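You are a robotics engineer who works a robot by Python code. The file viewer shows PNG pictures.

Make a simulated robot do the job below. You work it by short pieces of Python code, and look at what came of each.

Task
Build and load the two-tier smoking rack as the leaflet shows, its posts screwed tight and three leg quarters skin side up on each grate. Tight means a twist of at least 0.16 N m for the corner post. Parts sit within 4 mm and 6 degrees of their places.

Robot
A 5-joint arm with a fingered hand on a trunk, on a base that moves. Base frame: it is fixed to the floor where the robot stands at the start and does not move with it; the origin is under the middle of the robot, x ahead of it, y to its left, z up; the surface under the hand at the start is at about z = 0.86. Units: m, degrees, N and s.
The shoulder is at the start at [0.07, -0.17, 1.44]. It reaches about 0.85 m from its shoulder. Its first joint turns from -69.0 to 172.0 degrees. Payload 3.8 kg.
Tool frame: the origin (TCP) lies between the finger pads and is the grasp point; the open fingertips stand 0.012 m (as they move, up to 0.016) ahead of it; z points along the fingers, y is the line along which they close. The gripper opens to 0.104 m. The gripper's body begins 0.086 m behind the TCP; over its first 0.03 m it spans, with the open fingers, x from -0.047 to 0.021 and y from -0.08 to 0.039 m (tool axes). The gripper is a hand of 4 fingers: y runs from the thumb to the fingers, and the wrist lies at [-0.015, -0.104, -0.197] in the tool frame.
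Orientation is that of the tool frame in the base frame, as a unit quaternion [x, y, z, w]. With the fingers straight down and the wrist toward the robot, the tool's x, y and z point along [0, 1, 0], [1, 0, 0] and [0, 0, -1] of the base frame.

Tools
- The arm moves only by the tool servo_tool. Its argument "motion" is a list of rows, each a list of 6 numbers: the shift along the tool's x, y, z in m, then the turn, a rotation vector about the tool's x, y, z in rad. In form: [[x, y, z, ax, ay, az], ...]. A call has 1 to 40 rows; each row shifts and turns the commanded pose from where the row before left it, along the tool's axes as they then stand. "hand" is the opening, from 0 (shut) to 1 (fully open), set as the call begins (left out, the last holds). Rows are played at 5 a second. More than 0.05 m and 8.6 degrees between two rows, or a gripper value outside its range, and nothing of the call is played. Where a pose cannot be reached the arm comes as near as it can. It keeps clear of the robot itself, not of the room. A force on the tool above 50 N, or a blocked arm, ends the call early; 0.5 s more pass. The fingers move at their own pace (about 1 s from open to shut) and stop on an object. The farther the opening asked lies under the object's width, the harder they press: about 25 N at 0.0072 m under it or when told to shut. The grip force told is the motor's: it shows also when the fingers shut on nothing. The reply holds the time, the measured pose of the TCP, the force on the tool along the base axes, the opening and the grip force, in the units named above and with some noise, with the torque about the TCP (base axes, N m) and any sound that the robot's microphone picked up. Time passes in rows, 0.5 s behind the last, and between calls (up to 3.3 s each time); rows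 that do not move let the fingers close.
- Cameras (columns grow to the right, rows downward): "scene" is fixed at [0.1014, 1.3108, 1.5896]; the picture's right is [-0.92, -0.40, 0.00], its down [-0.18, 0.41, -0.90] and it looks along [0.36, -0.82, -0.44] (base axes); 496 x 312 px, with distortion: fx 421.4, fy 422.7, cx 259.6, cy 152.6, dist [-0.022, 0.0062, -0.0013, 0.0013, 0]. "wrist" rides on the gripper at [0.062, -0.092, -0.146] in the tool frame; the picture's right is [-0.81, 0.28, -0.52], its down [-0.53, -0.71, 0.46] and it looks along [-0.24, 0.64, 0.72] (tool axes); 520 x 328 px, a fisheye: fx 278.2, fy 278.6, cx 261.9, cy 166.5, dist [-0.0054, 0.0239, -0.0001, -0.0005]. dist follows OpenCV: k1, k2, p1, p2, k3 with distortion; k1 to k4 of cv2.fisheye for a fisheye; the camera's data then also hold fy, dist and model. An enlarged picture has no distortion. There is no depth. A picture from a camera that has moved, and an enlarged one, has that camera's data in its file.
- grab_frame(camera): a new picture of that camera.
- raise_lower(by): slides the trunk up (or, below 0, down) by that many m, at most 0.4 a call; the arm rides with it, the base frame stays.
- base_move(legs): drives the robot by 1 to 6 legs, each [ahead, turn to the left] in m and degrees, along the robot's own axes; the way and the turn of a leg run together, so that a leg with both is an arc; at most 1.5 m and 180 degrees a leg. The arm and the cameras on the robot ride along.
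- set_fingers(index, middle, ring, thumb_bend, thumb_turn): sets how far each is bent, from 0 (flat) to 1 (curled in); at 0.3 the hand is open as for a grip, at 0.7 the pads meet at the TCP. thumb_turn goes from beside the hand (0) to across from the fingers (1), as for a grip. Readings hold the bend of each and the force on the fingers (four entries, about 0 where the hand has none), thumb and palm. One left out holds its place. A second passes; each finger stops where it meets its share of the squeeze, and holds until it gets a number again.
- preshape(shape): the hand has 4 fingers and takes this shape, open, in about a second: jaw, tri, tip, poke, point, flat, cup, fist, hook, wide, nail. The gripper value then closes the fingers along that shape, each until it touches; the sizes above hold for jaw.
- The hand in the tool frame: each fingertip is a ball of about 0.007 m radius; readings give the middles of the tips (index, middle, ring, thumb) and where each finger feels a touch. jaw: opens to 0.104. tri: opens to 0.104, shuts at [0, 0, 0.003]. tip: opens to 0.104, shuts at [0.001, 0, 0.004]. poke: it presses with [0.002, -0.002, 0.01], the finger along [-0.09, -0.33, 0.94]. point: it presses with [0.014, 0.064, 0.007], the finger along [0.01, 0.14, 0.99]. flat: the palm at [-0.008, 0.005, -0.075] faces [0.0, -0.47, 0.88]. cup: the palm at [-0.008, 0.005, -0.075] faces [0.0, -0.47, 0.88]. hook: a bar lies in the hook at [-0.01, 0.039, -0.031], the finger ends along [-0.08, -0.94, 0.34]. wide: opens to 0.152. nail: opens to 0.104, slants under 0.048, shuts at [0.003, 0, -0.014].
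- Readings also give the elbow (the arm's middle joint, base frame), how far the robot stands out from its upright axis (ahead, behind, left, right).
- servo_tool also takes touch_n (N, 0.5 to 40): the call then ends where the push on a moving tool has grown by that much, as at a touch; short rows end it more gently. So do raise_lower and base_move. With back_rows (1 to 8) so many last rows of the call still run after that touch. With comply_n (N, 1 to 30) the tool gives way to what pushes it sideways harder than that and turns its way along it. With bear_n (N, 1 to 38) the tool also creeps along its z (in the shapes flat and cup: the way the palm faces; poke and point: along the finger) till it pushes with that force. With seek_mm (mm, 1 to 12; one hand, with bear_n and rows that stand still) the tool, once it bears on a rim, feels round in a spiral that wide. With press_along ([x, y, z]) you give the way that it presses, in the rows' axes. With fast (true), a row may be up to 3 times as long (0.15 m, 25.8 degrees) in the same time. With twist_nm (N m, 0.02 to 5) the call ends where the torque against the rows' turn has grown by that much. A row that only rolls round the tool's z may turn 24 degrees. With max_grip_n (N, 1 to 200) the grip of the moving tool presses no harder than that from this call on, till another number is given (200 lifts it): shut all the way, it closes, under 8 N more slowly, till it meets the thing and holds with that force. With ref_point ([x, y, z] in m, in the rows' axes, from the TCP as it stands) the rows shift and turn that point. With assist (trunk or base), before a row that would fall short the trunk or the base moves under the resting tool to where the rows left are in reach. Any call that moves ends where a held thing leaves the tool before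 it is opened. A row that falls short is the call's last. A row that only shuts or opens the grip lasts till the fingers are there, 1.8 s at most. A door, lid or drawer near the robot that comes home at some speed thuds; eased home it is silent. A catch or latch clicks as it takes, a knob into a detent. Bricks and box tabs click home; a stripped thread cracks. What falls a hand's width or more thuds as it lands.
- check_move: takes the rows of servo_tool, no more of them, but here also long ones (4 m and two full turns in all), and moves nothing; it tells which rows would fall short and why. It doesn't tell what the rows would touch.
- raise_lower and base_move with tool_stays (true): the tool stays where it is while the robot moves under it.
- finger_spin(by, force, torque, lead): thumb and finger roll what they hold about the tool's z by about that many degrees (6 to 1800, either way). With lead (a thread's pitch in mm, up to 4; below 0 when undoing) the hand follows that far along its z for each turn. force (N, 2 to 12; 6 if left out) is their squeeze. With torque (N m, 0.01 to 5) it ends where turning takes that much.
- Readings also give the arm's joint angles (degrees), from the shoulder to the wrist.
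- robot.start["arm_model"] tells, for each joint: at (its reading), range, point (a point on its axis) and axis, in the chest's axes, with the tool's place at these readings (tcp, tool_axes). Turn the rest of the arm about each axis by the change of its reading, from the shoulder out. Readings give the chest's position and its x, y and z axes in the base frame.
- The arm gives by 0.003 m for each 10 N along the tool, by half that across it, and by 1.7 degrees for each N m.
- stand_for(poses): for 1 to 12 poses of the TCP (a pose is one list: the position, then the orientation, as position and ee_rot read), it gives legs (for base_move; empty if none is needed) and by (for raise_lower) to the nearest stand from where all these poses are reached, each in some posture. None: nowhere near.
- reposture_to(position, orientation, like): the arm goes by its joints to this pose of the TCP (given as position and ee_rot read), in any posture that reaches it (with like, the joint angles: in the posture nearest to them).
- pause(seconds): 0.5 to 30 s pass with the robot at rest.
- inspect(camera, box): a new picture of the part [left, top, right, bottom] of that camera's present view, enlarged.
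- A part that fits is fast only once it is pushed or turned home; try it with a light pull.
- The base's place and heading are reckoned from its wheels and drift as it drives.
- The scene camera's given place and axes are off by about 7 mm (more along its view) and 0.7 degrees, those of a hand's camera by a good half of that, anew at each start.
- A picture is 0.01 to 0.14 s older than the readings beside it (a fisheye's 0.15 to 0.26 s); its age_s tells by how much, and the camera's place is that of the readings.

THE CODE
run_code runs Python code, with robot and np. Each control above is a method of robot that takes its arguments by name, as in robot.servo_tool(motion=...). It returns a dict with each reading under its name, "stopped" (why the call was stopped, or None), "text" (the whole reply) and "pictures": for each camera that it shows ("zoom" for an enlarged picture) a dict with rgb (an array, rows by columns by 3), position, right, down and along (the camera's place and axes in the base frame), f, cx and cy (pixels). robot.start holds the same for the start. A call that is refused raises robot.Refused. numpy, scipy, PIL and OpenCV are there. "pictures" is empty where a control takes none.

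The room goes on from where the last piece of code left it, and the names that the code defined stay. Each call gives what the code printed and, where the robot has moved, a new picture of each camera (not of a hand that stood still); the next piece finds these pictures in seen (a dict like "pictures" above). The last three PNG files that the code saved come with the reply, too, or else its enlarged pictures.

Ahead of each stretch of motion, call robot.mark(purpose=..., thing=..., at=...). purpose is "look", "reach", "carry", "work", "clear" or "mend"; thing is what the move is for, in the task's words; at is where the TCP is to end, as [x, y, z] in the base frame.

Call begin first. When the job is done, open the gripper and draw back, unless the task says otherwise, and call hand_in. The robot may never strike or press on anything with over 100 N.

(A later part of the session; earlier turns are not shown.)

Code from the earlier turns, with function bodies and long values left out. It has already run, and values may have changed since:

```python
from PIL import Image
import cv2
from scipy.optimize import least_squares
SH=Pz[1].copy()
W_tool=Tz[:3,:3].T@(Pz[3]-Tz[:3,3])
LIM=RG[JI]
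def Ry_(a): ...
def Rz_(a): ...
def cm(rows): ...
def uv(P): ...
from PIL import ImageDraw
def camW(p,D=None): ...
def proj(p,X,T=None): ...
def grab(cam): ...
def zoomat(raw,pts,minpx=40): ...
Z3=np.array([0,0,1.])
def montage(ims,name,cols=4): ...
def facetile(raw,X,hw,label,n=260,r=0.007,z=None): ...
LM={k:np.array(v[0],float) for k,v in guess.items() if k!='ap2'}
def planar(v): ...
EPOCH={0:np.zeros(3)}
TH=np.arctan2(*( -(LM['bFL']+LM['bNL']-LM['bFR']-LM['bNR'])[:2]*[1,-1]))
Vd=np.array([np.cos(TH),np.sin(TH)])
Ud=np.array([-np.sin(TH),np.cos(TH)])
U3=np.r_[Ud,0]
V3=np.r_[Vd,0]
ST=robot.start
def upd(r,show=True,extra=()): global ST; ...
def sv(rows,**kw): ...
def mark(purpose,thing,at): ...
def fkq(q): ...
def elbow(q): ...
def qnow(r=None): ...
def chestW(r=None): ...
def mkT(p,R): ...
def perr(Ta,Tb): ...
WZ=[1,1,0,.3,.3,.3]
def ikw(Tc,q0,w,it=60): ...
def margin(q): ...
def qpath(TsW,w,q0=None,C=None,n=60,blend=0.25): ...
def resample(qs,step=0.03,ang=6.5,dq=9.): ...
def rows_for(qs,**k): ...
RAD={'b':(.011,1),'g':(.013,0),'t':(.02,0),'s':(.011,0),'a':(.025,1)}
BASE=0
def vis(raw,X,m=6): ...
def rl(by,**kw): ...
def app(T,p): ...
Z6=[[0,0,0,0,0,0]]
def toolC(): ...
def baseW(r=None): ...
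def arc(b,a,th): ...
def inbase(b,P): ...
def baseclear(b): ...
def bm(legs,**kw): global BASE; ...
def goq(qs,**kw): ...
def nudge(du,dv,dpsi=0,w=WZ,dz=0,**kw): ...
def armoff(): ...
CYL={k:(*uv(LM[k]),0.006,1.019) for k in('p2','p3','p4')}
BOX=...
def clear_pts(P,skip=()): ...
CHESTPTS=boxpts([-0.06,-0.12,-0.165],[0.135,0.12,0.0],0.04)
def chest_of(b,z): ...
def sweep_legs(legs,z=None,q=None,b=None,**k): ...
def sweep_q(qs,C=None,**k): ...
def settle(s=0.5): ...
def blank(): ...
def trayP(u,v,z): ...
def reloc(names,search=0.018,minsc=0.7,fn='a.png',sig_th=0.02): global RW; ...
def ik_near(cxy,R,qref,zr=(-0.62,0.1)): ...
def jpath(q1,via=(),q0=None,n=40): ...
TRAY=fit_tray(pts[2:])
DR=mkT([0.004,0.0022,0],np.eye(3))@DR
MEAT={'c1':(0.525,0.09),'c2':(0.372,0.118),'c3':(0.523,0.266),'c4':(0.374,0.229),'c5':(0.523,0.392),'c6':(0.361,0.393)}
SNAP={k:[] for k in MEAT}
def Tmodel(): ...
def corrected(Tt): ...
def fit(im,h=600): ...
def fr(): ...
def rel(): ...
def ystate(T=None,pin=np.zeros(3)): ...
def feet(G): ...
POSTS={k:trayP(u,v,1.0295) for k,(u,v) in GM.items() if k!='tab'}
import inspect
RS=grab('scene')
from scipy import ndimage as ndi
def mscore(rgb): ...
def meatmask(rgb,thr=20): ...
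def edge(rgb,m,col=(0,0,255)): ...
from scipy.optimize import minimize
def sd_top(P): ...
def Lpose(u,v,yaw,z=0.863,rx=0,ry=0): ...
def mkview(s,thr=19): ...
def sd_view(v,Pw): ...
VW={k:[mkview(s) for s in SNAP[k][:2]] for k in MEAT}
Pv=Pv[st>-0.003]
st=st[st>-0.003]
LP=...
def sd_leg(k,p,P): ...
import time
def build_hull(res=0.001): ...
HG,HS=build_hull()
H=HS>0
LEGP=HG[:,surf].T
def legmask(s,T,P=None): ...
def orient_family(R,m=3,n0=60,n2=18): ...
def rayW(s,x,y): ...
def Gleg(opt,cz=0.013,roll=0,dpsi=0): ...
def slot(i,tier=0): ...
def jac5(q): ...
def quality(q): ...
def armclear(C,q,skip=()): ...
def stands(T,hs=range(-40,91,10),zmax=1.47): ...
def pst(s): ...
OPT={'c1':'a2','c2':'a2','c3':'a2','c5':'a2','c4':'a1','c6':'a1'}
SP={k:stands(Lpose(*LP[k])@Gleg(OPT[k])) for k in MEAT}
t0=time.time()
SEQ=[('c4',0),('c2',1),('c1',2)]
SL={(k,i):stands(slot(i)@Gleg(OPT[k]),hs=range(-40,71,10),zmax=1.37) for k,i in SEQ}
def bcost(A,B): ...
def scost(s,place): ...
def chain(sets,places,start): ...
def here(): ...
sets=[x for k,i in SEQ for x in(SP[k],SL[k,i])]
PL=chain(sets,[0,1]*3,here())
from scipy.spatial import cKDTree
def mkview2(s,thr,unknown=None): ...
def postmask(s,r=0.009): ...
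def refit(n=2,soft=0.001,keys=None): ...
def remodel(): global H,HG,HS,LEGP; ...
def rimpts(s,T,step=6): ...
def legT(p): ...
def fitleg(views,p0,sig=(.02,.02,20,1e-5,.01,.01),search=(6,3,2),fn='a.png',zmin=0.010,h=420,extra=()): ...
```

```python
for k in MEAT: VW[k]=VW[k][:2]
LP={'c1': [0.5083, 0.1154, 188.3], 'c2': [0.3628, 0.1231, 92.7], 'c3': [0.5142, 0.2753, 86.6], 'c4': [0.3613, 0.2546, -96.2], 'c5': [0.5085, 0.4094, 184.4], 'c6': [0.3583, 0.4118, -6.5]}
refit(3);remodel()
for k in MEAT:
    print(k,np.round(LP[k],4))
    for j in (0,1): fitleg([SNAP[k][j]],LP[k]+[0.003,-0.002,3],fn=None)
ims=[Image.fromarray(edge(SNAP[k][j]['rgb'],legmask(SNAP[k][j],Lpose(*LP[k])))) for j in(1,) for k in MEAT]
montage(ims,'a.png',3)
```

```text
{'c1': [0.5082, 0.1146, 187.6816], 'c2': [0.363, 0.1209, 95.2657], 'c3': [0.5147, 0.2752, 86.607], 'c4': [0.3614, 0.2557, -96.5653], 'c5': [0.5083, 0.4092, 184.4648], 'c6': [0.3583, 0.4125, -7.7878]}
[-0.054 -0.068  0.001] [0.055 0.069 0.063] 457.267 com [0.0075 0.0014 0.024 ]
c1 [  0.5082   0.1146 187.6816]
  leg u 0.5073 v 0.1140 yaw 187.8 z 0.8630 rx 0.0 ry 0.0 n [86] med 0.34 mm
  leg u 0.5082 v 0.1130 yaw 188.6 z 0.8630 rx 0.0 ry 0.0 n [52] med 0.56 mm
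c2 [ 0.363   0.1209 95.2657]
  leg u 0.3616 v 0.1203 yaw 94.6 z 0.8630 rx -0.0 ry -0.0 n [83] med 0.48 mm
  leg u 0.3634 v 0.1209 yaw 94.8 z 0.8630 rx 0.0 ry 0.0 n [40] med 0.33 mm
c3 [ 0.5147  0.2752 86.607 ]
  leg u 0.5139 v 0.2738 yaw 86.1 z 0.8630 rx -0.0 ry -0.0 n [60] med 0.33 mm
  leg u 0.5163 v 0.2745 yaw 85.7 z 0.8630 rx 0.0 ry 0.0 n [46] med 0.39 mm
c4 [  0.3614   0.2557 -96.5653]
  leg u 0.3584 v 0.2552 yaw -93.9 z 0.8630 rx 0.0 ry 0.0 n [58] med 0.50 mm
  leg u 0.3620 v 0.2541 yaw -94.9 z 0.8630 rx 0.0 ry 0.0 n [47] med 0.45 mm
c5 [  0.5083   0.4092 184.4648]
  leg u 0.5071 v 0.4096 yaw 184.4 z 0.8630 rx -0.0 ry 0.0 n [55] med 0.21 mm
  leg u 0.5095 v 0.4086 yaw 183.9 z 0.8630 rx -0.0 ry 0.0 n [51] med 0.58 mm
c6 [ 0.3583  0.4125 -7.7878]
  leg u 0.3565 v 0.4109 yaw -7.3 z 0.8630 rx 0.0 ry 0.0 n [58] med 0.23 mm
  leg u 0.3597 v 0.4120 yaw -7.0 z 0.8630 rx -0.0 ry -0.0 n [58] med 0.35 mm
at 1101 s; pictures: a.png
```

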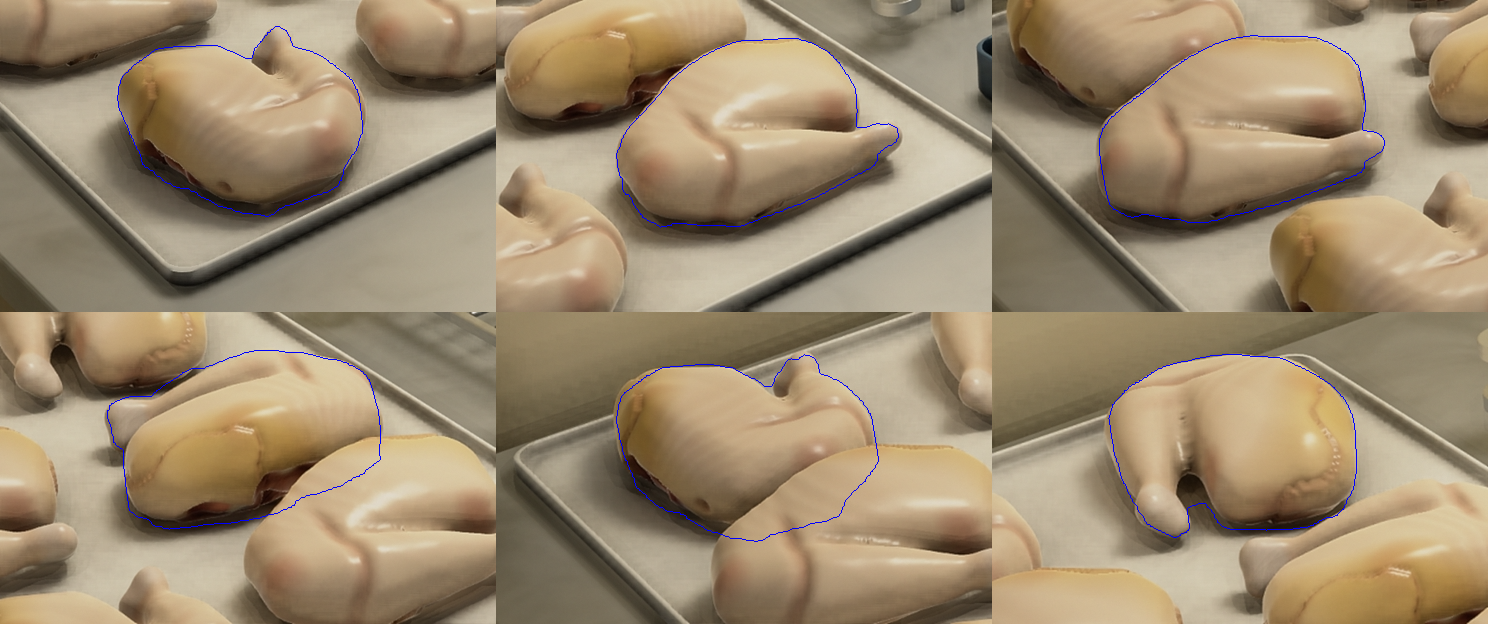

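```python
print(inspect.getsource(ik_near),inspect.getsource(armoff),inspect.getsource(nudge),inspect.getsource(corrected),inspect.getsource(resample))
def stand_at(b,T,qref):
    C=chest_of(b,0);Tc=np.linalg.inv(C)@T;q,e=ikw(mkT(np.r_[Tc[:2,3],0],Tc[:3,:3]),qref,WZ,it=25)
    if np.linalg.norm(e*WZ)>2e-4 or margin(q)<4: return None
    p=fkq(q)[:3,3];z=T[2,3]-p[2]
    return dict(h=np.degrees(b[2]-TH),b=b,bu=uv(b[:2]),z=z,q=q,p=p,c=armclear(chest_of(b,z),q),ql=quality(q))
def plan_arc(T,sref,place=0,zmax=1.41,da=0.1,dth=14,b0=None,nxt=None,top=3):
    b0=baseW() if b0 is None else b0;d=inbase(b0,sref['b'][:2]);D=np.degrees(sref['b'][2]-b0[2]);a0=d[0]*np.cos(np.radians(D/2))+d[1]*np.sin(np.radians(D/2));out=[]
    for a in a0+np.linspace(-da,da,9):
        for th in D+np.linspace(-dth,dth,11):
            b=arc(b0,a,th)
            if min(baseclear(b))<0.03: continue
            s=stand_at(b,T,sref['q'])
            if s is None or s['z']>zmax or s['c']<0.02 or abs(s['q']-sref['q']).max()>45: continue
            s['legs']=[[a,th]];s['cost']=scost(s,place)+0.7*abs(a)+0.2*abs(np.radians(th))+(0 if nxt is None else 0.7*bcost(b[None],nxt['b'][None])[0,0]);out.append(s)
    out.sort(key=lambda s:s['cost'])
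    for s in out[:top]: print('  ',np.round(s['legs'],3).tolist(),pst(s),'cost %.2f'%s['cost'])
    return out
Tg=Lpose(*LP['c4'])@Gleg('a1');c=plan_arc(Tg,PL[0],nxt=PL[1],top=5);S1=c[0]
b=sweep_legs(S1['legs'],z=1.485);qs=jpath(S1['q']);sweep_q(qs,C=chest_of(b,1.485))
for q in qs[::6]: T=chest_of(b,1.485)@fkq(q);print(np.round(ystate(T),3),'tilt %.0f'%np.degrees(np.arccos(-T[2,2])))
print(cm(rows_for(qs)))
blank()
```

```text
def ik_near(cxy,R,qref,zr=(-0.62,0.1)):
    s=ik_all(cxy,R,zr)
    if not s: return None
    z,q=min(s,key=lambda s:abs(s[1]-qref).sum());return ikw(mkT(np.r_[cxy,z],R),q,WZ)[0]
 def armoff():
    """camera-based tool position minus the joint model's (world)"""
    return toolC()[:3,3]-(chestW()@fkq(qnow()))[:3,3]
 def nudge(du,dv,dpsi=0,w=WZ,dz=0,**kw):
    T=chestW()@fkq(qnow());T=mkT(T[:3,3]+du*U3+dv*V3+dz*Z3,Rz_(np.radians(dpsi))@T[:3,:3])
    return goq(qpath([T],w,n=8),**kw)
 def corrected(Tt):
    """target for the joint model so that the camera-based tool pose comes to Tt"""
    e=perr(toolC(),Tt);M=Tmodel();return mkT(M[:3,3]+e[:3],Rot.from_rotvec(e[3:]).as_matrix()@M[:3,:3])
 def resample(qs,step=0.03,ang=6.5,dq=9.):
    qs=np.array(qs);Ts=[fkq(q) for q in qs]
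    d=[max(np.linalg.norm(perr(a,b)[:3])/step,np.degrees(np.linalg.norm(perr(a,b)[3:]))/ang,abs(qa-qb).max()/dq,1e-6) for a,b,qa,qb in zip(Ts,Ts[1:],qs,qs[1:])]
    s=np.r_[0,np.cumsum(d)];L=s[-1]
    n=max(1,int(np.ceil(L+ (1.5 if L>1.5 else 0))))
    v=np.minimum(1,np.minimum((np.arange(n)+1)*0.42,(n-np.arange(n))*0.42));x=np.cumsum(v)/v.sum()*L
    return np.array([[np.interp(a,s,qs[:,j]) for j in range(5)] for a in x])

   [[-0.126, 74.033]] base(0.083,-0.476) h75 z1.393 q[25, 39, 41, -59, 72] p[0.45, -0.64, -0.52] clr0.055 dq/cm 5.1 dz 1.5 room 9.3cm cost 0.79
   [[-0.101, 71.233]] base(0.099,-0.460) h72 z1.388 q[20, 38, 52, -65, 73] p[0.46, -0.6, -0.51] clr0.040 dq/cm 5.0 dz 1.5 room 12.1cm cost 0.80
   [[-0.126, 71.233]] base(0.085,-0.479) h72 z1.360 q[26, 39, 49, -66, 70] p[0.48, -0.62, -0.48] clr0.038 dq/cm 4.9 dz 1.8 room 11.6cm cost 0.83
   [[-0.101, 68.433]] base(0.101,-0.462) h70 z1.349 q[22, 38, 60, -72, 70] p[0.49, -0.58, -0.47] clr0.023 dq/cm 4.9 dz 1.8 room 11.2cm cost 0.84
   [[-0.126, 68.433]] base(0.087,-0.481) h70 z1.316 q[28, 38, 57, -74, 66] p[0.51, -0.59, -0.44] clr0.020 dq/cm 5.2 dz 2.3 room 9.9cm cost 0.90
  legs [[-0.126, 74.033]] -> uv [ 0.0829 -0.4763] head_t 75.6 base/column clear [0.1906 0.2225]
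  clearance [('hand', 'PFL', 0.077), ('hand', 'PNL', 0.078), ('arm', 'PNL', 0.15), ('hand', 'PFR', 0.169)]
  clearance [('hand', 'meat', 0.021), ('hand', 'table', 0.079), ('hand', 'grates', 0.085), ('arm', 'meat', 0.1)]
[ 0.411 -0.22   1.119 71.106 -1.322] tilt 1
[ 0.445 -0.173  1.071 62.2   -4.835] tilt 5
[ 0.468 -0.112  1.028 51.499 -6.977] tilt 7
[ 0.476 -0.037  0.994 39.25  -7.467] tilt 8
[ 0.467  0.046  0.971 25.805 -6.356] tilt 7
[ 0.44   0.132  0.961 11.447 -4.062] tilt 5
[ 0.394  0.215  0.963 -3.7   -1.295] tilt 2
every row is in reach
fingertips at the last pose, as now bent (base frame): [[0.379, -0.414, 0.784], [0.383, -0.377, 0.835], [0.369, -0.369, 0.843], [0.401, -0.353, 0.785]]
at 1101 s; pictures: scene, wrist, z.png
```

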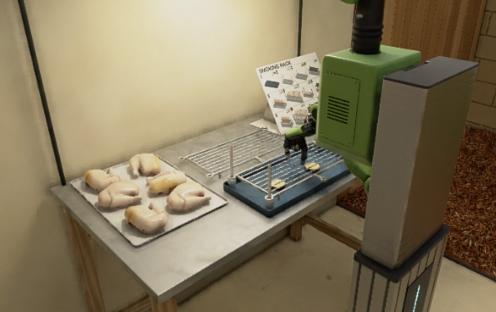

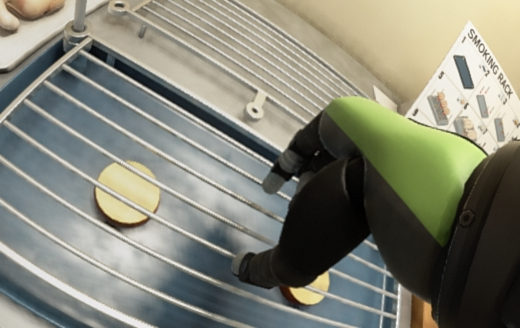

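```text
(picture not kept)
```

```python
mark('reach','leg quarter',Tg[:3,3])
rl(1.485-ST['chest position'][2]);bm(S1['legs'])
upd(robot.preshape(shape='wide'));fr();settle(0.5)
RW=grab('wrist');o=reloc(['cNL','cFL'],fn=None) if 0 else None
s=stand_at(baseW(),Tg,S1['q']);print(pst(s))
qs=jpath(s['q'],via=[0.5*(qnow()+s['q'])+[3,0,4,-7,0]]);sweep_q(qs)
print(RAD,{k:np.round(np.r_[uv(v[:2]),v[2]],4).tolist() for k,v in LM.items()})
```

```text
t1103.3 uvz [0.0033 0.0004 1.1177] psi_t -2.9 tilt 1.7 F [-0.4, 0.3, -0.3] Tq [0.01, -0.01, -0.01] w 0.0491 gf 0.1 chz 1.4852 q [-7.7, 2.7, 141.1, -97.8, 5.9] base [0.2283, 0.3799, -23.5]  
t1106.9 uvz [ 0.4078 -0.2163  1.117 ] psi_t 70.7 tilt 1.5 F [-0.1, 0.4, -0.5] Tq [0.03, 0.01, 0.01] w 0.0491 gf 0.1 chz 1.483 q [-7.7, 2.7, 141.2, -97.9, 5.9] base [0.1132, 0.3531, 50.3]  
uv [ 0.0855 -0.4751] head_t 75.1
t1107.8 uvz [ 0.4083 -0.2161  1.1168] psi_t 70.7 tilt 1.6 F [-0.5, 0.3, -0.2] Tq [0.0, 0.0, 0.04] w 0.1487 gf 0.0 chz 1.4836 q [-7.7, 2.7, 141.2, -97.9, 5.9] base [0.1133, 0.3532, 50.2]  
   bend [0.16, 0.17, 0.16, 0.0, 1.0] ff [0.0, 0.1, 0.1, 0.1, 0.0, 0.1] 
   tips [[0.0051, 0.081, -0.0128], [-0.0106, 0.0816, -0.0118], [-0.0284, 0.0794, -0.0141], [-0.0004, -0.082, -0.0133]] 
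   touch None
base(0.085,-0.473) h75 z1.391 q[24, 39, 43, -61, 72] p[0.46, -0.63, -0.51] clr0.052 dq/cm 5.1 dz 1.5 room 9.9cm
  clearance [('hand', 'meat', 0.036), ('hand', 'grates', 0.086), ('hand', 'table', 0.094), ('arm', 'meat', 0.107)]
{'b': (0.011, 1), 'g': (0.013, 0), 't': (0.02, 0), 's': (0.011, 0), 'a': (0.025, 1), 'c': (0.0133, 0)} {'bFL': [0.2131, 0.0867, 0.895], 'bNL': [0.212, -0.0893, 0.8949], 'bFR': [-0.2069, 0.0892, 0.8949], 'bNR': [-0.208, -0.0868, 0.8949], 'gFL': [0.2338, 0.3611, 0.917], 'gNL': [0.229, 0.1853, 0.9169], 'gNR': [-0.191, 0.1969, 0.917], 'gFR': [-0.1862, 0.3727, 0.917], 'th1': [-0.3817, -0.05, 0.8977], 'th2': [-0.4817, -0.0488, 0.8978], 'ap1': [0.4788, -0.0595, 0.8768], 'sp1': [-0.3407, 0.015, 0.963], 'sp2': [-0.4008, 0.0158, 0.963], 'p1': [-0.34, 0.0751, 1.0174], 'p2': [-0.3999, 0.0758, 1.0174], 'p1c': [-0.3399, 0.0745, 0.897], 'bc1': [-0.3048, 0.104, 0.8823], 'bc2': [-0.3073, -0.08, 0.8823], 'tab': [0.0177, 0.1544, 0.9171], 'f0': [-0.4494, 0.0095, 0.9783], 'f3': [-0.5013, -0.0958, 0.9785], 'f0b': [-0.2951, 0.1095, 0.9941], 'f3b': [-0.391, 0.0377, 0.9935], 'p3': [-0.46, 0.0765, 1.0174], 'p4': [-0.52, 0.0773, 1.0174], 'sp3': [-0.4607, 0.0166, 0.963], 'sp4': [-0.5207, 0.0174, 0.963], 'ap2': [-0.5135, 0.1916, 0.8769], 'cNL': [0.212, -0.0893, 0.9092], 'cFL': [0.2131, 0.0867, 0.9092], 'cFR': [-0.2069, 0.0892, 0.9092], 'cNR': [-0.208, -0.0868, 0.9092], 'apR': [-0.0889, 0.0014, 0.8808], 'apL': [0.0912, -0.0008, 0.881]}
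at 1108 s; pictures: scene, wrist
```

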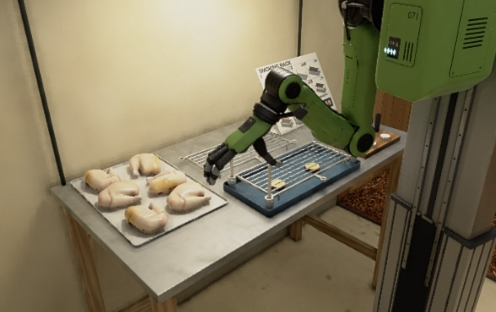

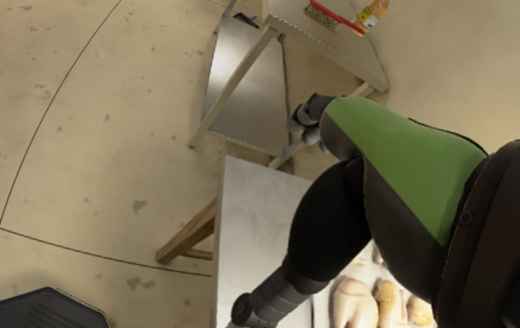

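```python
goq(qs,hand=0.80,max_grip_n=18);settle(0.5);fr()
def legviews(p,cams=('wrist','scene'),pad=0.012):
    global RW,RS
    T=legT(p) if len(p)>3 else Lpose(*p);out=[]
    for cam in cams:
        raw=grab(cam)
        if cam=='wrist': RW=raw
        else: RS=raw
        P=LEGP[::40]@T[:3,:3].T+T[:3,3];c=P.mean(0);z=zoomat(raw,c+(P-c)*(1+pad/0.06))
        if z is not None: z['D']=DR.copy();out.append(z)
    return out
V_=legviews(LP['c4']);montage([fit(v['rgb'],520) for v in V_],'a.png')
```

```text
t1112.7 uvz [0.3617 0.2542 0.9692] psi_t -11.5 tilt 0.2 F [0.6, 0.3, 0.1] Tq [0.01, -0.01, 0.0] w 0.1219 gf 0.1 chz 1.4836 q [24.2, 39.1, 43.3, -60.4, 72.3] base [0.1133, 0.3532, 50.2]  
    {"joints allow a turn about the tool's z of": [0.0, 0.0]}
   bend [0.26, 0.25, 0.24, 0.0, 0.98] ff [0.0, 0.0, 0.0, 0.0, 0.1, 0.0] 
   tips [[0.0058, 0.0672, -0.002], [-0.0118, 0.0681, -0.0003], [-0.0267, 0.0694, -0.0047], [-0.0002, -0.0678, -0.0042]] 
   touch None
at 1113 s; pictures: scene, wrist, a.png
```

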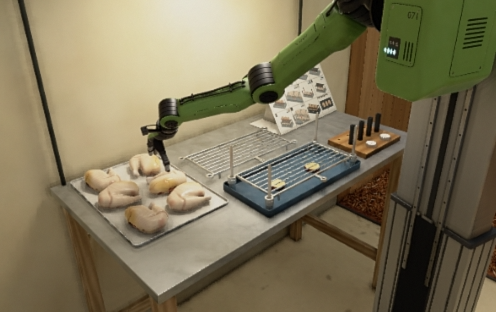

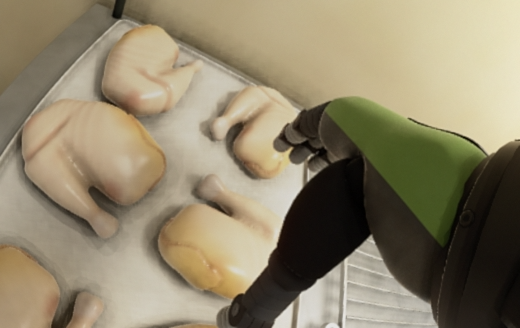

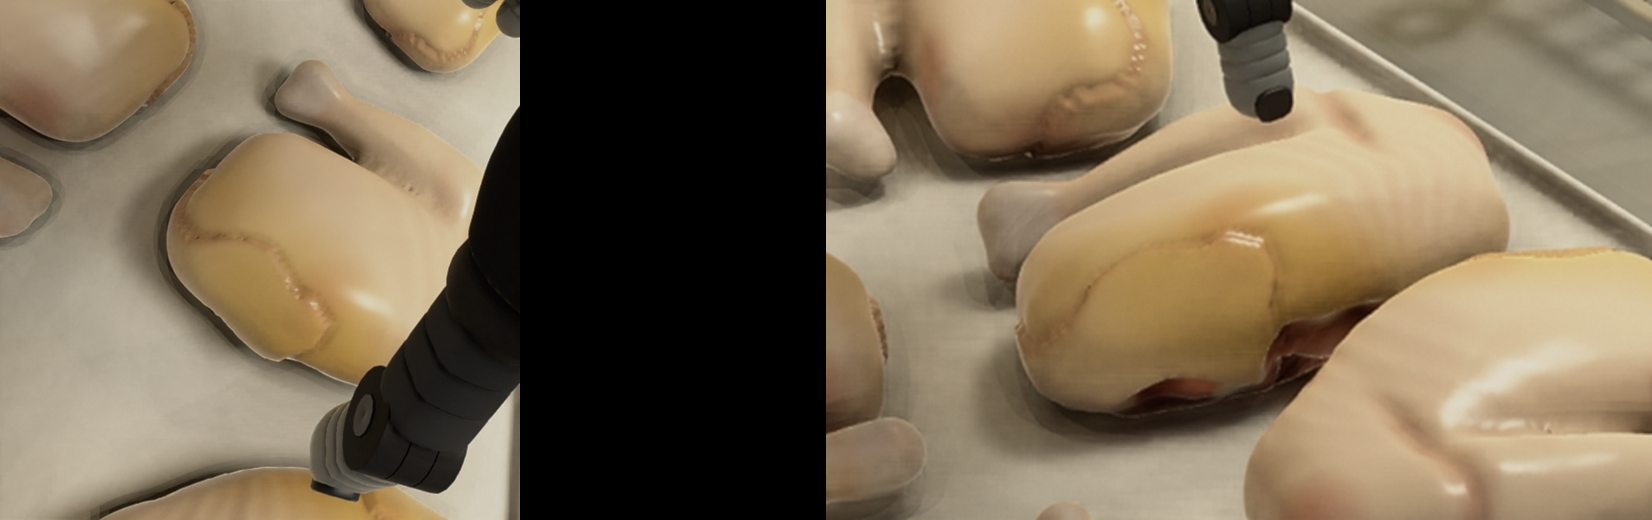

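```python
def handmask(s,T=None,grow=0.003):
    """pixels that the hand may hide"""
    T=toolC() if T is None else T;rgb=s['rgb'].astype(int);Tc=camW(s);m=np.zeros(rgb.shape[:2],np.uint8)
    def cap(a,b,r):
        for t in np.linspace(0,1,10):
            P=app(T,np.array(a)*(1-t)+np.array(b)*t);c=(P-Tc[:3,3])@Tc[:3,:3]
            if c[2]>0.02 and np.hypot(c[0],c[1])<3*c[2]: cv2.circle(m,tuple(int(x) for x in proj(s,P)[0]),int((r+grow)/c[2]*s['f']),1,-1)
    for i,t in enumerate(ST['fingertips']):
        t=np.array(t);sg=-1 if i==3 else 1;kn=t+[0,sg*0.005,-0.022];cap(t,kn,0.009)
        if i<3: cap(kn,[t[0],0.055,-0.065],0.010)
    dark=(rgb.max(2)<62)&(rgb[...,0]-rgb[...,2]<14)|((rgb[...,1]-rgb[...,0])>12);dark=ndi.binary_opening(dark,iterations=5);dark=ndi.binary_dilation(dark,iterations=12)
    return (m>0)|dark
def legviews2(p,cams=('wrist','scene'),pad=0.012):
    V=legviews(p,cams,pad)
    for v in V: v['unk']=handmask(v)|postmask(v)
    return V
VN={};FP={}
for k in('c3','c4','c5','c6'):
    VN[k]=legviews2(LP[k],('wrist',))[0];print(k,np.round(LP[k],4));FP[k]=fitleg([VN[k]],LP[k],search=(9,5,3,2),fn=k+'.png')
montage([Image.open(k+'.png') for k in VN],'a.png',4)
import os
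for k in VN: os.remove(k+'.png')
```

```text
c3 [ 0.5147  0.2752 86.607 ]
  leg u 0.5176 v 0.2809 yaw 89.8 z 0.8630 rx -0.0 ry 0.0 n [19] med 0.25 mm
c4 [  0.3614   0.2557 -96.5653]
  leg u 0.3611 v 0.2457 yaw -94.8 z 0.8630 rx 0.0 ry 0.0 n [1] med 0.04 mm
c5 [  0.5083   0.4092 184.4648]
  leg u 0.5026 v 0.4095 yaw 185.0 z 0.8630 rx 0.0 ry -0.0 n [1] med 0.05 mm
c6 [ 0.3583  0.4125 -7.7878]
  leg u 0.3366 v 0.4226 yaw -11.9 z 0.8630 rx 0.0 ry -0.0 n [38] med 0.37 mm
at 1113 s; pictures: a.png
```

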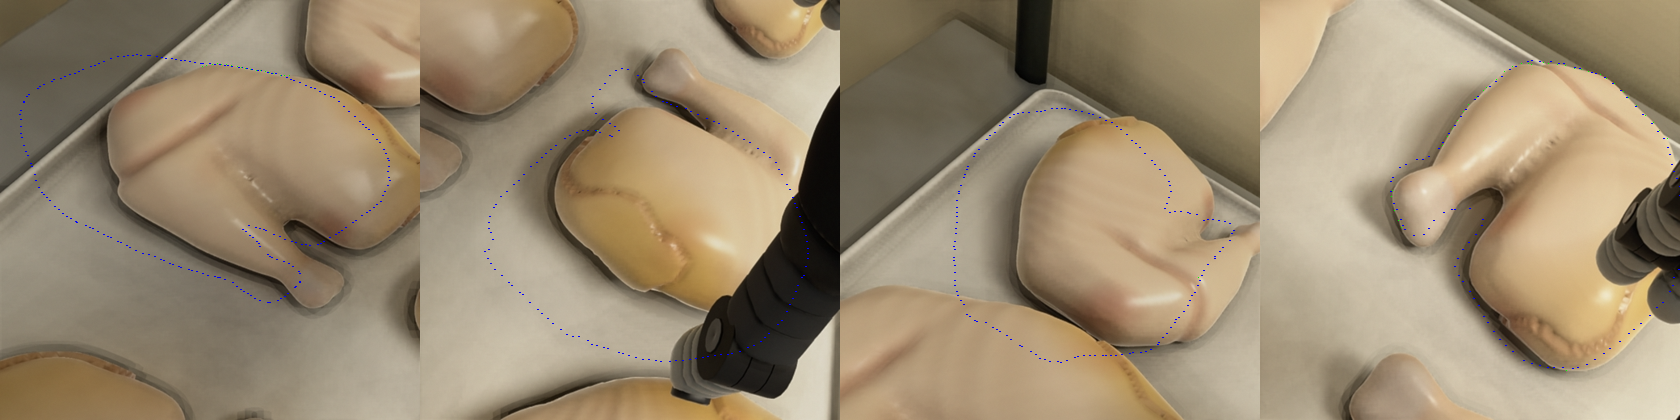

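```python
ONSHEET=list(MEAT)
def shiftDR(A,B,sig_th=0.03,sig=0.001):
    """A: seen xy, B: true xy"""
    global DR
    A=np.array(A);B=np.array(B);c=A.mean(0)
    f=lambda x:np.r_[(((A-c)@Rz_(x[2])[:2,:2].T+c+x[:2]-B)/sig).ravel(),x[2]/sig_th]
    s=least_squares(f,np.zeros(3),x_scale=1e-3,loss='soft_l1');x=s.x
    DR=planar(np.r_[c+x[:2]-Rz_(x[2])[:2,:2]@c,x[2]])@DR;EPOCH[BASE]=np.r_[DR[:2,3],np.arctan2(DR[1,0],DR[0,0])]
    print('  shift uv mm',np.round(1e3*np.array([x[:2]@Ud,x[:2]@Vd]),1),'deg %.2f'%np.degrees(x[2]),'res mm',np.round(s.fun[:-1]*sig*1e3,1))
def coarse_legs(poses,R=0.035):
    global RW
    RW=grab('wrist');F=np.clip(mscore(RW['rgb']),5,25);Ps=[];Ns=[]
    for p in poses:
        T=legT(p)
        if not vis(RW,app(T,[0,0,.03]),-20): continue
        P,px,n,sc=rimpts(RW,T);Ps.append(P@T[:3,:3].T+T[:3,3]);Ns.append(n*max(2,2.5*sc))
    Ps=np.vstack(Ps);Ns=np.vstack(Ns);best=[]
    for du in np.arange(-R,R,0.002):
        for dv in np.arange(-R,R,0.002):
            px=proj(RW,Ps+du*U3+dv*V3);g=lambda X:ndi.map_coordinates(F,[X[:,1],X[:,0]],order=1,cval=np.nan)
            best.append((np.nansum(g(px-Ns)-g(px+Ns))/len(Ps),du,dv))
    sc,du,dv=max(best);c=Ps.mean(0)[:2];print('  coarse score %.1f'%sc);shiftDR([c+du*Ud+dv*Vd],[c])
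def relocate_legs(poses,coarse=True,fn='a.png',minn=25):
    if coarse: coarse_legs(list(poses.values()))
    A=[];B=[];ims=[];out={}
    for k,p in poses.items():
        if not vis(RW,app(legT(p),[0,0,.03]),10): continue
        v=legviews2(p,('wrist',))[0];print(' ',k,np.round(p[:3],4),end='');f=fitleg([v],p,search=(5,3,2),fn='t.png',h=330);ims.append(Image.open('t.png').copy());out[k]=(v,f)
        if LASTN[0]>=minn:
            for x in([0,-.02,0],[0,.02,0]): A.append(app(legT(f),x)[:2]);B.append(app(legT(p),x)[:2])
    if A: shiftDR(A,B)
    for v,f in out.values(): v['D']=DR.copy()
    os.remove('t.png');montage(ims,fn,6);return out
src=inspect.getsource(fitleg).replace("    print('  leg u","    LASTN[:]=[len(o[1]) for o in obs]\n    print('  leg u");LASTN=[0];exec(src)
FITSRC=src
O=relocate_legs({k:LP[k] for k in ONSHEET})
print(np.round(ystate(toolC()),4),np.round(ystate(Tg),4))
```

```text
coarse score 6.4
  shift uv mm [ 19. -13.] deg 0.00 res mm [0. 0.]
  c3 [ 0.5147  0.2752 86.607 ]  leg u 0.5146 v 0.2743 yaw 85.7 z 0.8630 rx -0.0 ry 0.0 n [93] med 0.71 mm
  c4 [  0.3614   0.2557 -96.5653]  leg u 0.3604 v 0.2528 yaw -95.8 z 0.8630 rx -0.0 ry -0.0 n [49] med 0.36 mm
  c5 [  0.5083   0.4092 184.4648]  leg u 0.5034 v 0.4113 yaw 182.7 z 0.8630 rx 0.0 ry 0.0 n [83] med 0.48 mm
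  c6 [ 0.3583  0.4125 -7.7878]  leg u 0.3551 v 0.4086 yaw -8.9 z 0.8630 rx 0.0 ry -0.0 n [54] med 0.41 mm
  shift uv mm [2.3 1.5] deg 1.28 res mm [-0.6  1.2 -0.8  1.3 -0.6 -0.4  0.7 -1.1  1.5 -1.9  1.6 -1.6 -0.3  0.8 -0.2  0.9]
[  0.3827   0.2424   0.9687 -10.1176   0.0961] [  0.3639   0.2519   0.876  -11.5653   0.    ]
at 1113 s; pictures: a.png
```

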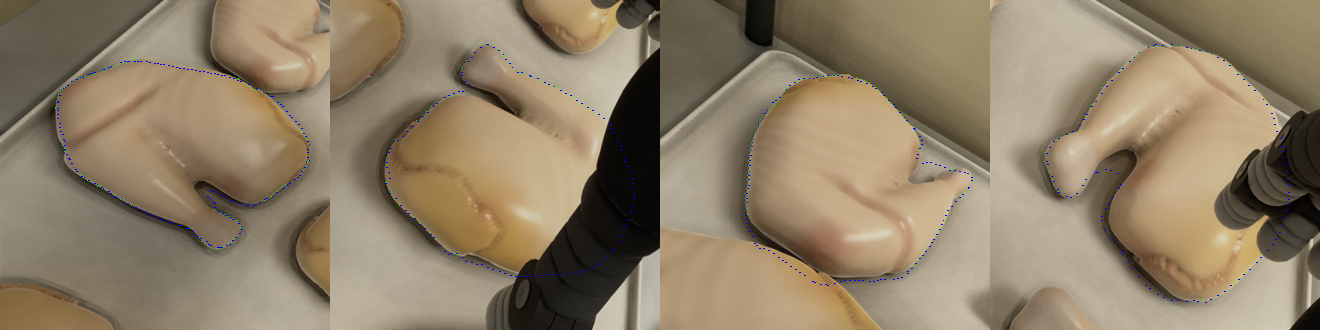

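```python
exec(inspect.getsource(build_hull).replace('for k in MEAT','for k in VW'))
def addviews(O,tag):
    for k,(v,f) in O.items():
        VW[k+tag]=[mkview2(v,12,v['unk'])];LP[k+tag]=fitleg([v],LP[k],search=(4,2),fn=None)[:3]
addviews(O,'n');refit(2);remodel()
def tipcheck(n=360,hw=0.03,ids=(0,3)):
    global RS
    RS=grab('scene');T=toolC();ims=[]
    for i in ids:
        X=app(T,ST['fingertips'][i]);im,f=facetile(RS,X,hw,'tip%d'%i,n=n,r=0);d=ImageDraw.Draw(im);c=(n-1)/2;r=0.007*n/(2*hw);d.ellipse([c-r,c-r,c+r,c+r],outline=(255,0,0));ims.append(im)
    return ims
ims=tipcheck()
for zz in (8,14,20,28,36):
    im=np.zeros((151,121,3),np.uint8);im[H.any(2).T[::-1]]=60;im[H[:,:,zz].T[::-1]]=(220,170,140);im=Image.fromarray(im).resize((242,302),0);ImageDraw.Draw(im).text((2,2),'z%d'%zz);ims.append(im)
montage(ims,'a.png',4)
```

```text
leg u 0.5153 v 0.2740 yaw 86.9 z 0.8630 rx -0.0 ry 0.0 n [89] med 0.62 mm
  leg u 0.3610 v 0.2560 yaw -94.7 z 0.8630 rx 0.0 ry -0.0 n [49] med 0.32 mm
  leg u 0.5073 v 0.4113 yaw 184.0 z 0.8630 rx 0.0 ry 0.0 n [81] med 0.46 mm
  leg u 0.3590 v 0.4119 yaw -7.6 z 0.8630 rx 0.0 ry -0.0 n [55] med 0.47 mm
{'c1': [0.508, 0.1144, 187.7574], 'c2': [0.363, 0.1209, 95.1713], 'c3': [0.5146, 0.2748, 86.3732], 'c4': [0.3613, 0.2558, -96.6572], 'c5': [0.508, 0.4091, 184.6528], 'c6': [0.3585, 0.4123, -7.9374], 'c3n': [0.516, 0.2744, 86.5489], 'c4n': [0.3583, 0.2577, -93.3941], 'c5n': [0.5076, 0.4127, 183.0879], 'c6n': [0.3575, 0.4139, -9.6578]}
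[-0.054 -0.068  0.001] [0.055 0.069 0.063] 454.313 com [0.0077 0.0015 0.024 ]
at 1113 s; pictures: a.png
```

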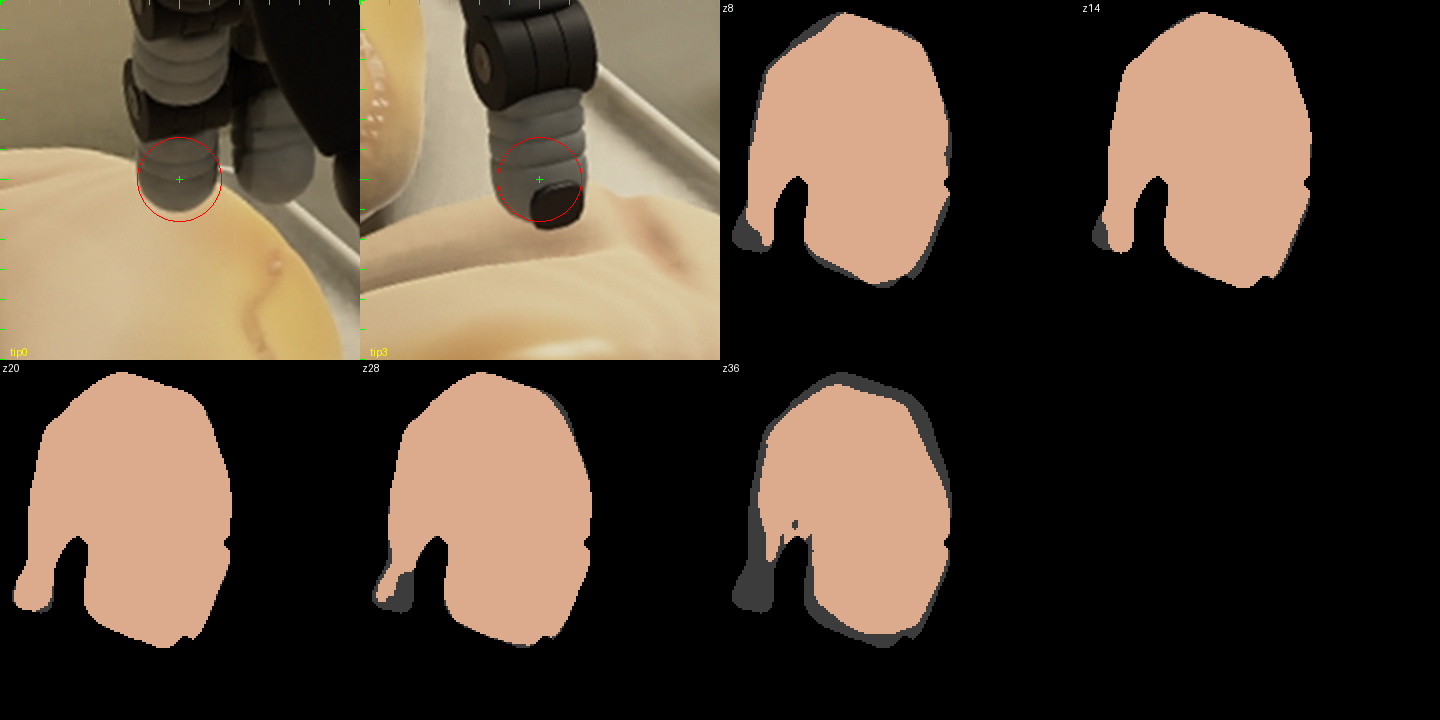

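```python
def alignq(Tt,w=WZ,n=10):
    M=corrected(Tt);M[2,3]=Tmodel()[2,3];qs=qpath([M],w,n=n);T=chestW()@fkq(qs[-1])
    print('  shift mm',np.round(1e3*np.r_[uv(Tt[:2,3])-uv(toolC()[:2,3])],1),'dz %.4f'%(T[2,3]-Tmodel()[2,3]),'q',np.round(qs[-1],1));return qs
def err(Tt):
    T=toolC();e=perr(T,Tt);print('  to go uvz mm',np.round(1e3*np.r_[e[:3]@U3,e[:3]@V3,e[2]],1),'rot(u,v,z)',np.round(np.degrees([e[3:]@U3,e[3:]@V3,e[5]]),1));return e
def shifted(T,dx=0,dy=0,dz=0): return mkT(app(T,[dx,dy,dz]),T[:3,:3])
Tg=shifted(Lpose(0.3608,0.2560,-95.5)@Gleg('a1',cz=0.014),dy=0.004);qs=alignq(Tg);sweep_q(qs);print(cm(rows_for(qs)))
```

```text
shift mm [-20.3  13.8] dz -0.0183 q [ 26.2  39.4  34.2 -53.2  71.3]
  clearance [('hand', 'meat', 0.016), ('hand', 'grates', 0.07), ('hand', 'table', 0.074), ('arm', 'meat', 0.087)]
every row is in reach
fingertips at the last pose, as now bent (base frame): [[0.951, 0.238, 0.952], [0.942, 0.223, 0.951], [0.933, 0.21, 0.955], [0.84, 0.314, 0.955]]
at 1113 s; pictures: scene, wrist
```

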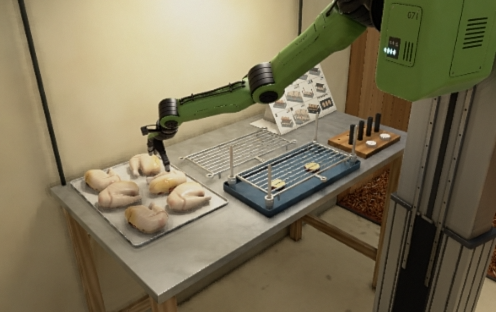

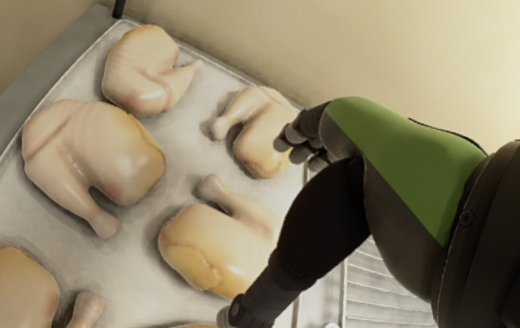

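```python
goq(qs,hand=0.77);e=err(Tg)
if np.hypot(*e[:2])<0.003:
    r=rl(e[2],touch_n=3);settle(0.5);err(Tg);rel();fr()
V_=legviews2(LP['c4']);PRE=V_[0];Tpre=toolC();f=fitleg(V_,LP['c4'],h=520)
```

```text
t1114.1 uvz [0.3628 0.2561 0.9501] psi_t -10.6 tilt 0.0 F [-0.1, -0.4, -0.4] Tq [0.01, 0.0, -0.05] w 0.1188 gf 0.2 chz 1.4836 q [26.1, 39.4, 34.7, -53.5, 71.4] base [0.1133, 0.3532, 50.2]  
    {"joints allow a turn about the tool's z of": [0.0, 0.0]}
  to go uvz mm [-20.3  13.8 -91.7] rot(u,v,z) [ 0.1 -0.  -0.4]
  leg u 0.3613 v 0.2550 yaw -94.7 z 0.8630 rx -0.0 ry 0.0 n [78, 41] med 0.46 mm
at 1114 s; pictures: scene, wrist, a.png
```

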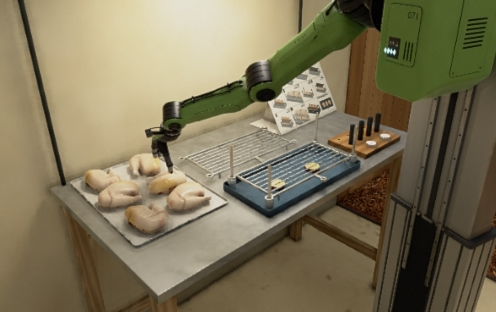

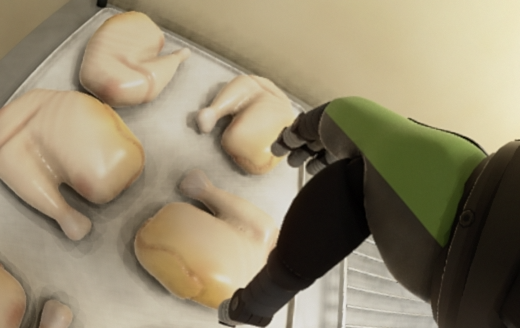

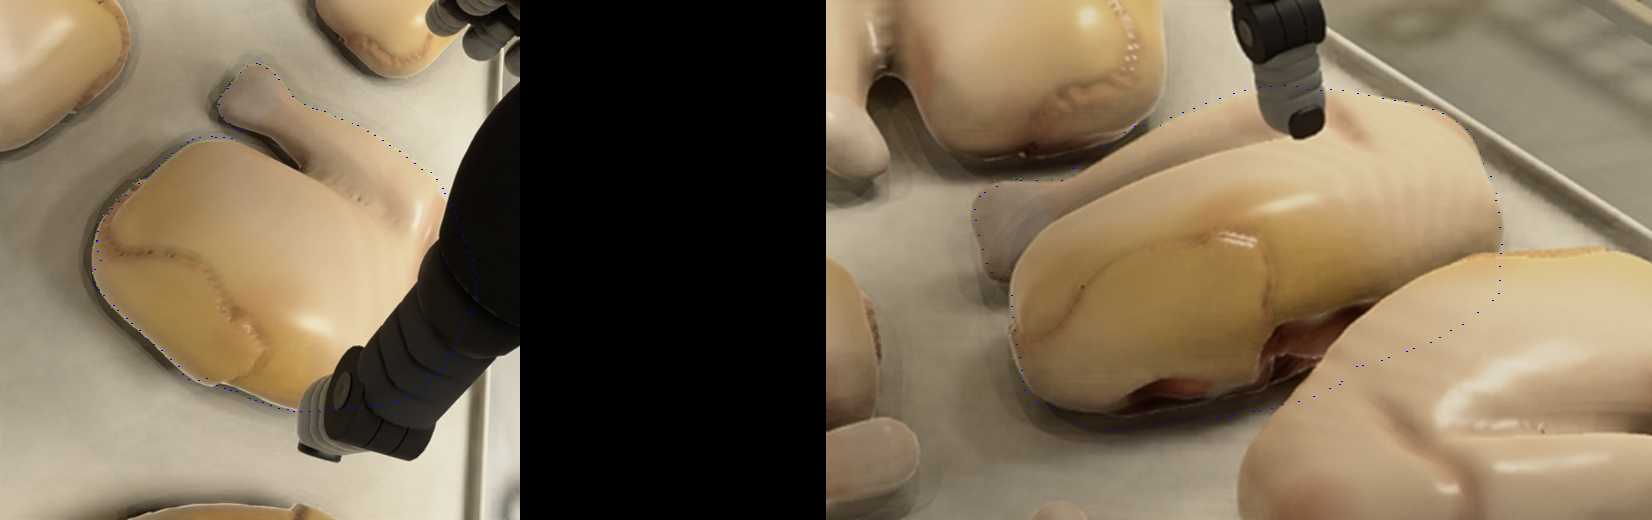

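```python
def err(Tt):
    global RW
    RW=grab('wrist');T=toolC();e=perr(T,Tt);print('  to go uvz mm',np.round(1e3*np.r_[e[:3]@U3,e[:3]@V3,e[2]],1),'rot(u,v,z)',np.round(np.degrees([e[3:]@U3,e[3:]@V3,e[5]]),1));return e
e=err(Tg)
if np.hypot(*e[:2])<0.003:
    r=rl(e[2],touch_n=3);settle(0.5);err(Tg);rel();fr()
V_=legviews2(LP['c4']);PRE=V_[0];Tpre=toolC();f=fitleg(V_,LP['c4'],h=520)
```

```text
to go uvz mm [ -0.3   1.4 -74.3] rot(u,v,z) [ 0.1 -0.1  0.1]
t1119.2 uvz [0.3624 0.2546 0.877 ] psi_t -10.6 tilt 0.1 F [0.0, 0.3, 0.9] Tq [0.03, -0.01, 0.0] w 0.119 gf 0.0 chz 1.4118 q [26.3, 39.4, 34.1, -53.1, 71.3] base [0.1133, 0.3532, 50.2]  
  to go uvz mm [ 1.4  0.9 -0.2] rot(u,v,z) [-0.1 -0.2  0.1]
   Fu 0.2 Fv -0.3 Fz -0.1 [0.0, 0.1, 0.0, 0.1, 0.0, 0.0] None [[0.0058, 0.065, -0.0005], [-0.0002, -0.0659, -0.0025]]
   bend [0.28, 0.26, 0.26, 0.09, 0.98] ff [0.0, 0.1, 0.0, 0.1, 0.0, 0.0] 
   tips [[0.0058, 0.065, -0.0005], [-0.0107, 0.0659, 0.0004], [-0.0274, 0.0663, -0.0043], [-0.0002, -0.0659, -0.0025]] 
   touch None
  leg u 0.3598 v 0.2558 yaw -95.2 z 0.8630 rx -0.0 ry -0.0 n [55, 36] med 0.70 mm
at 1120 s; pictures: scene, wrist, a.png
```

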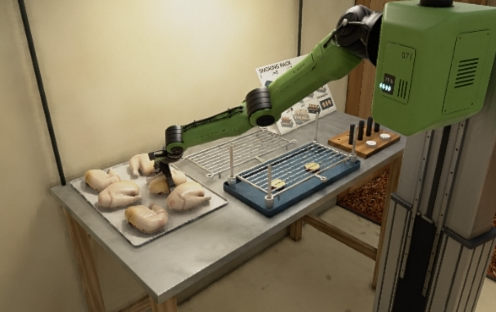

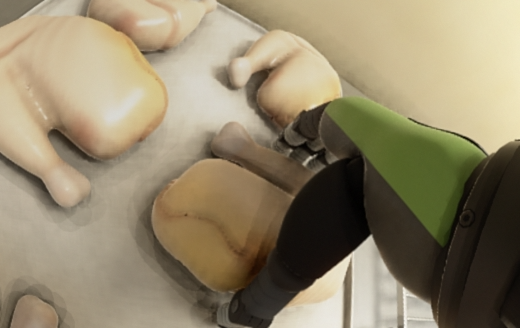

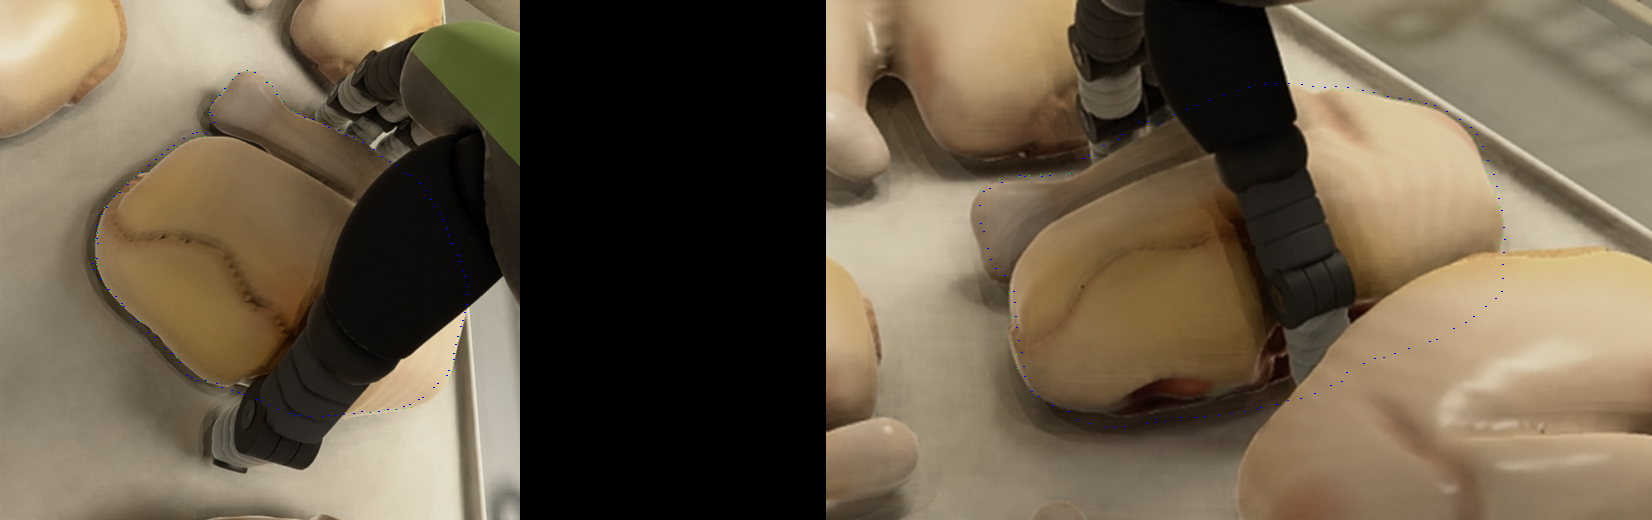

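```python
r=sv(Z6*3,hand=0.0,max_grip_n=15);rel();fr()
V_=legviews2(LP['c4']);f=fitleg(V_,LP['c4'],sig=(.02,.02,20,.003,4,4),h=520)
```

```text
t1121.3 uvz [0.3622 0.2542 0.8774] psi_t -10.6 tilt 0.1 F [-1.8, -0.3, 3.7] Tq [0.23, 0.2, 0.11] w 0.1019 gf 15.1 chz 1.4103 q [26.4, 39.3, 33.9, -53.0, 71.2] base [0.1133, 0.3532, 50.2]  
    {'mean force': [0.15, -0.14, 0.57], 'touch': [[0.0068, 0.0446, -0.0151], [-0.0108, 0.0449, 0.002], [-0.0258, 0.0453, -0.0025], [0.0011, -0.0559, -0.0082]], "joints allow a turn about the tool's z of": [0.0, 0.0]}
   Fu -0.1 Fv 0.2 Fz 0.6 [13.8, 2.9, 1.8, 0.0, 19.8, 0.0] [[0.0068, 0.0446, -0.0151], [-0.0108, 0.0449, 0.002], [-0.0258, 0.0453, -0.0025], [0.0011, -0.0559, -0.0082]] [[0.0058, 0.0583, 0.0023], [-0.0002, -0.061, 0.0003]]
   bend [0.3, 0.37, 0.37, 0.38, 0.98] ff [13.8, 2.9, 1.8, 0.0, 19.8, 0.0] 
   tips [[0.0058, 0.0583, 0.0023], [-0.0109, 0.05, 0.0034], [-0.0272, 0.0505, -0.0001], [-0.0002, -0.061, 0.0003]] 
   touch [[0.0068, 0.0446, -0.0151], [-0.0108, 0.0449, 0.002], [-0.0258, 0.0453, -0.0025], [0.0011, -0.0559, -0.0082]]
  leg u 0.3603 v 0.2559 yaw -96.0 z 0.8629 rx -0.9 ry -0.6 n [48, 34] med 0.55 mm
at 1121 s; pictures: scene, wrist, a.png
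```

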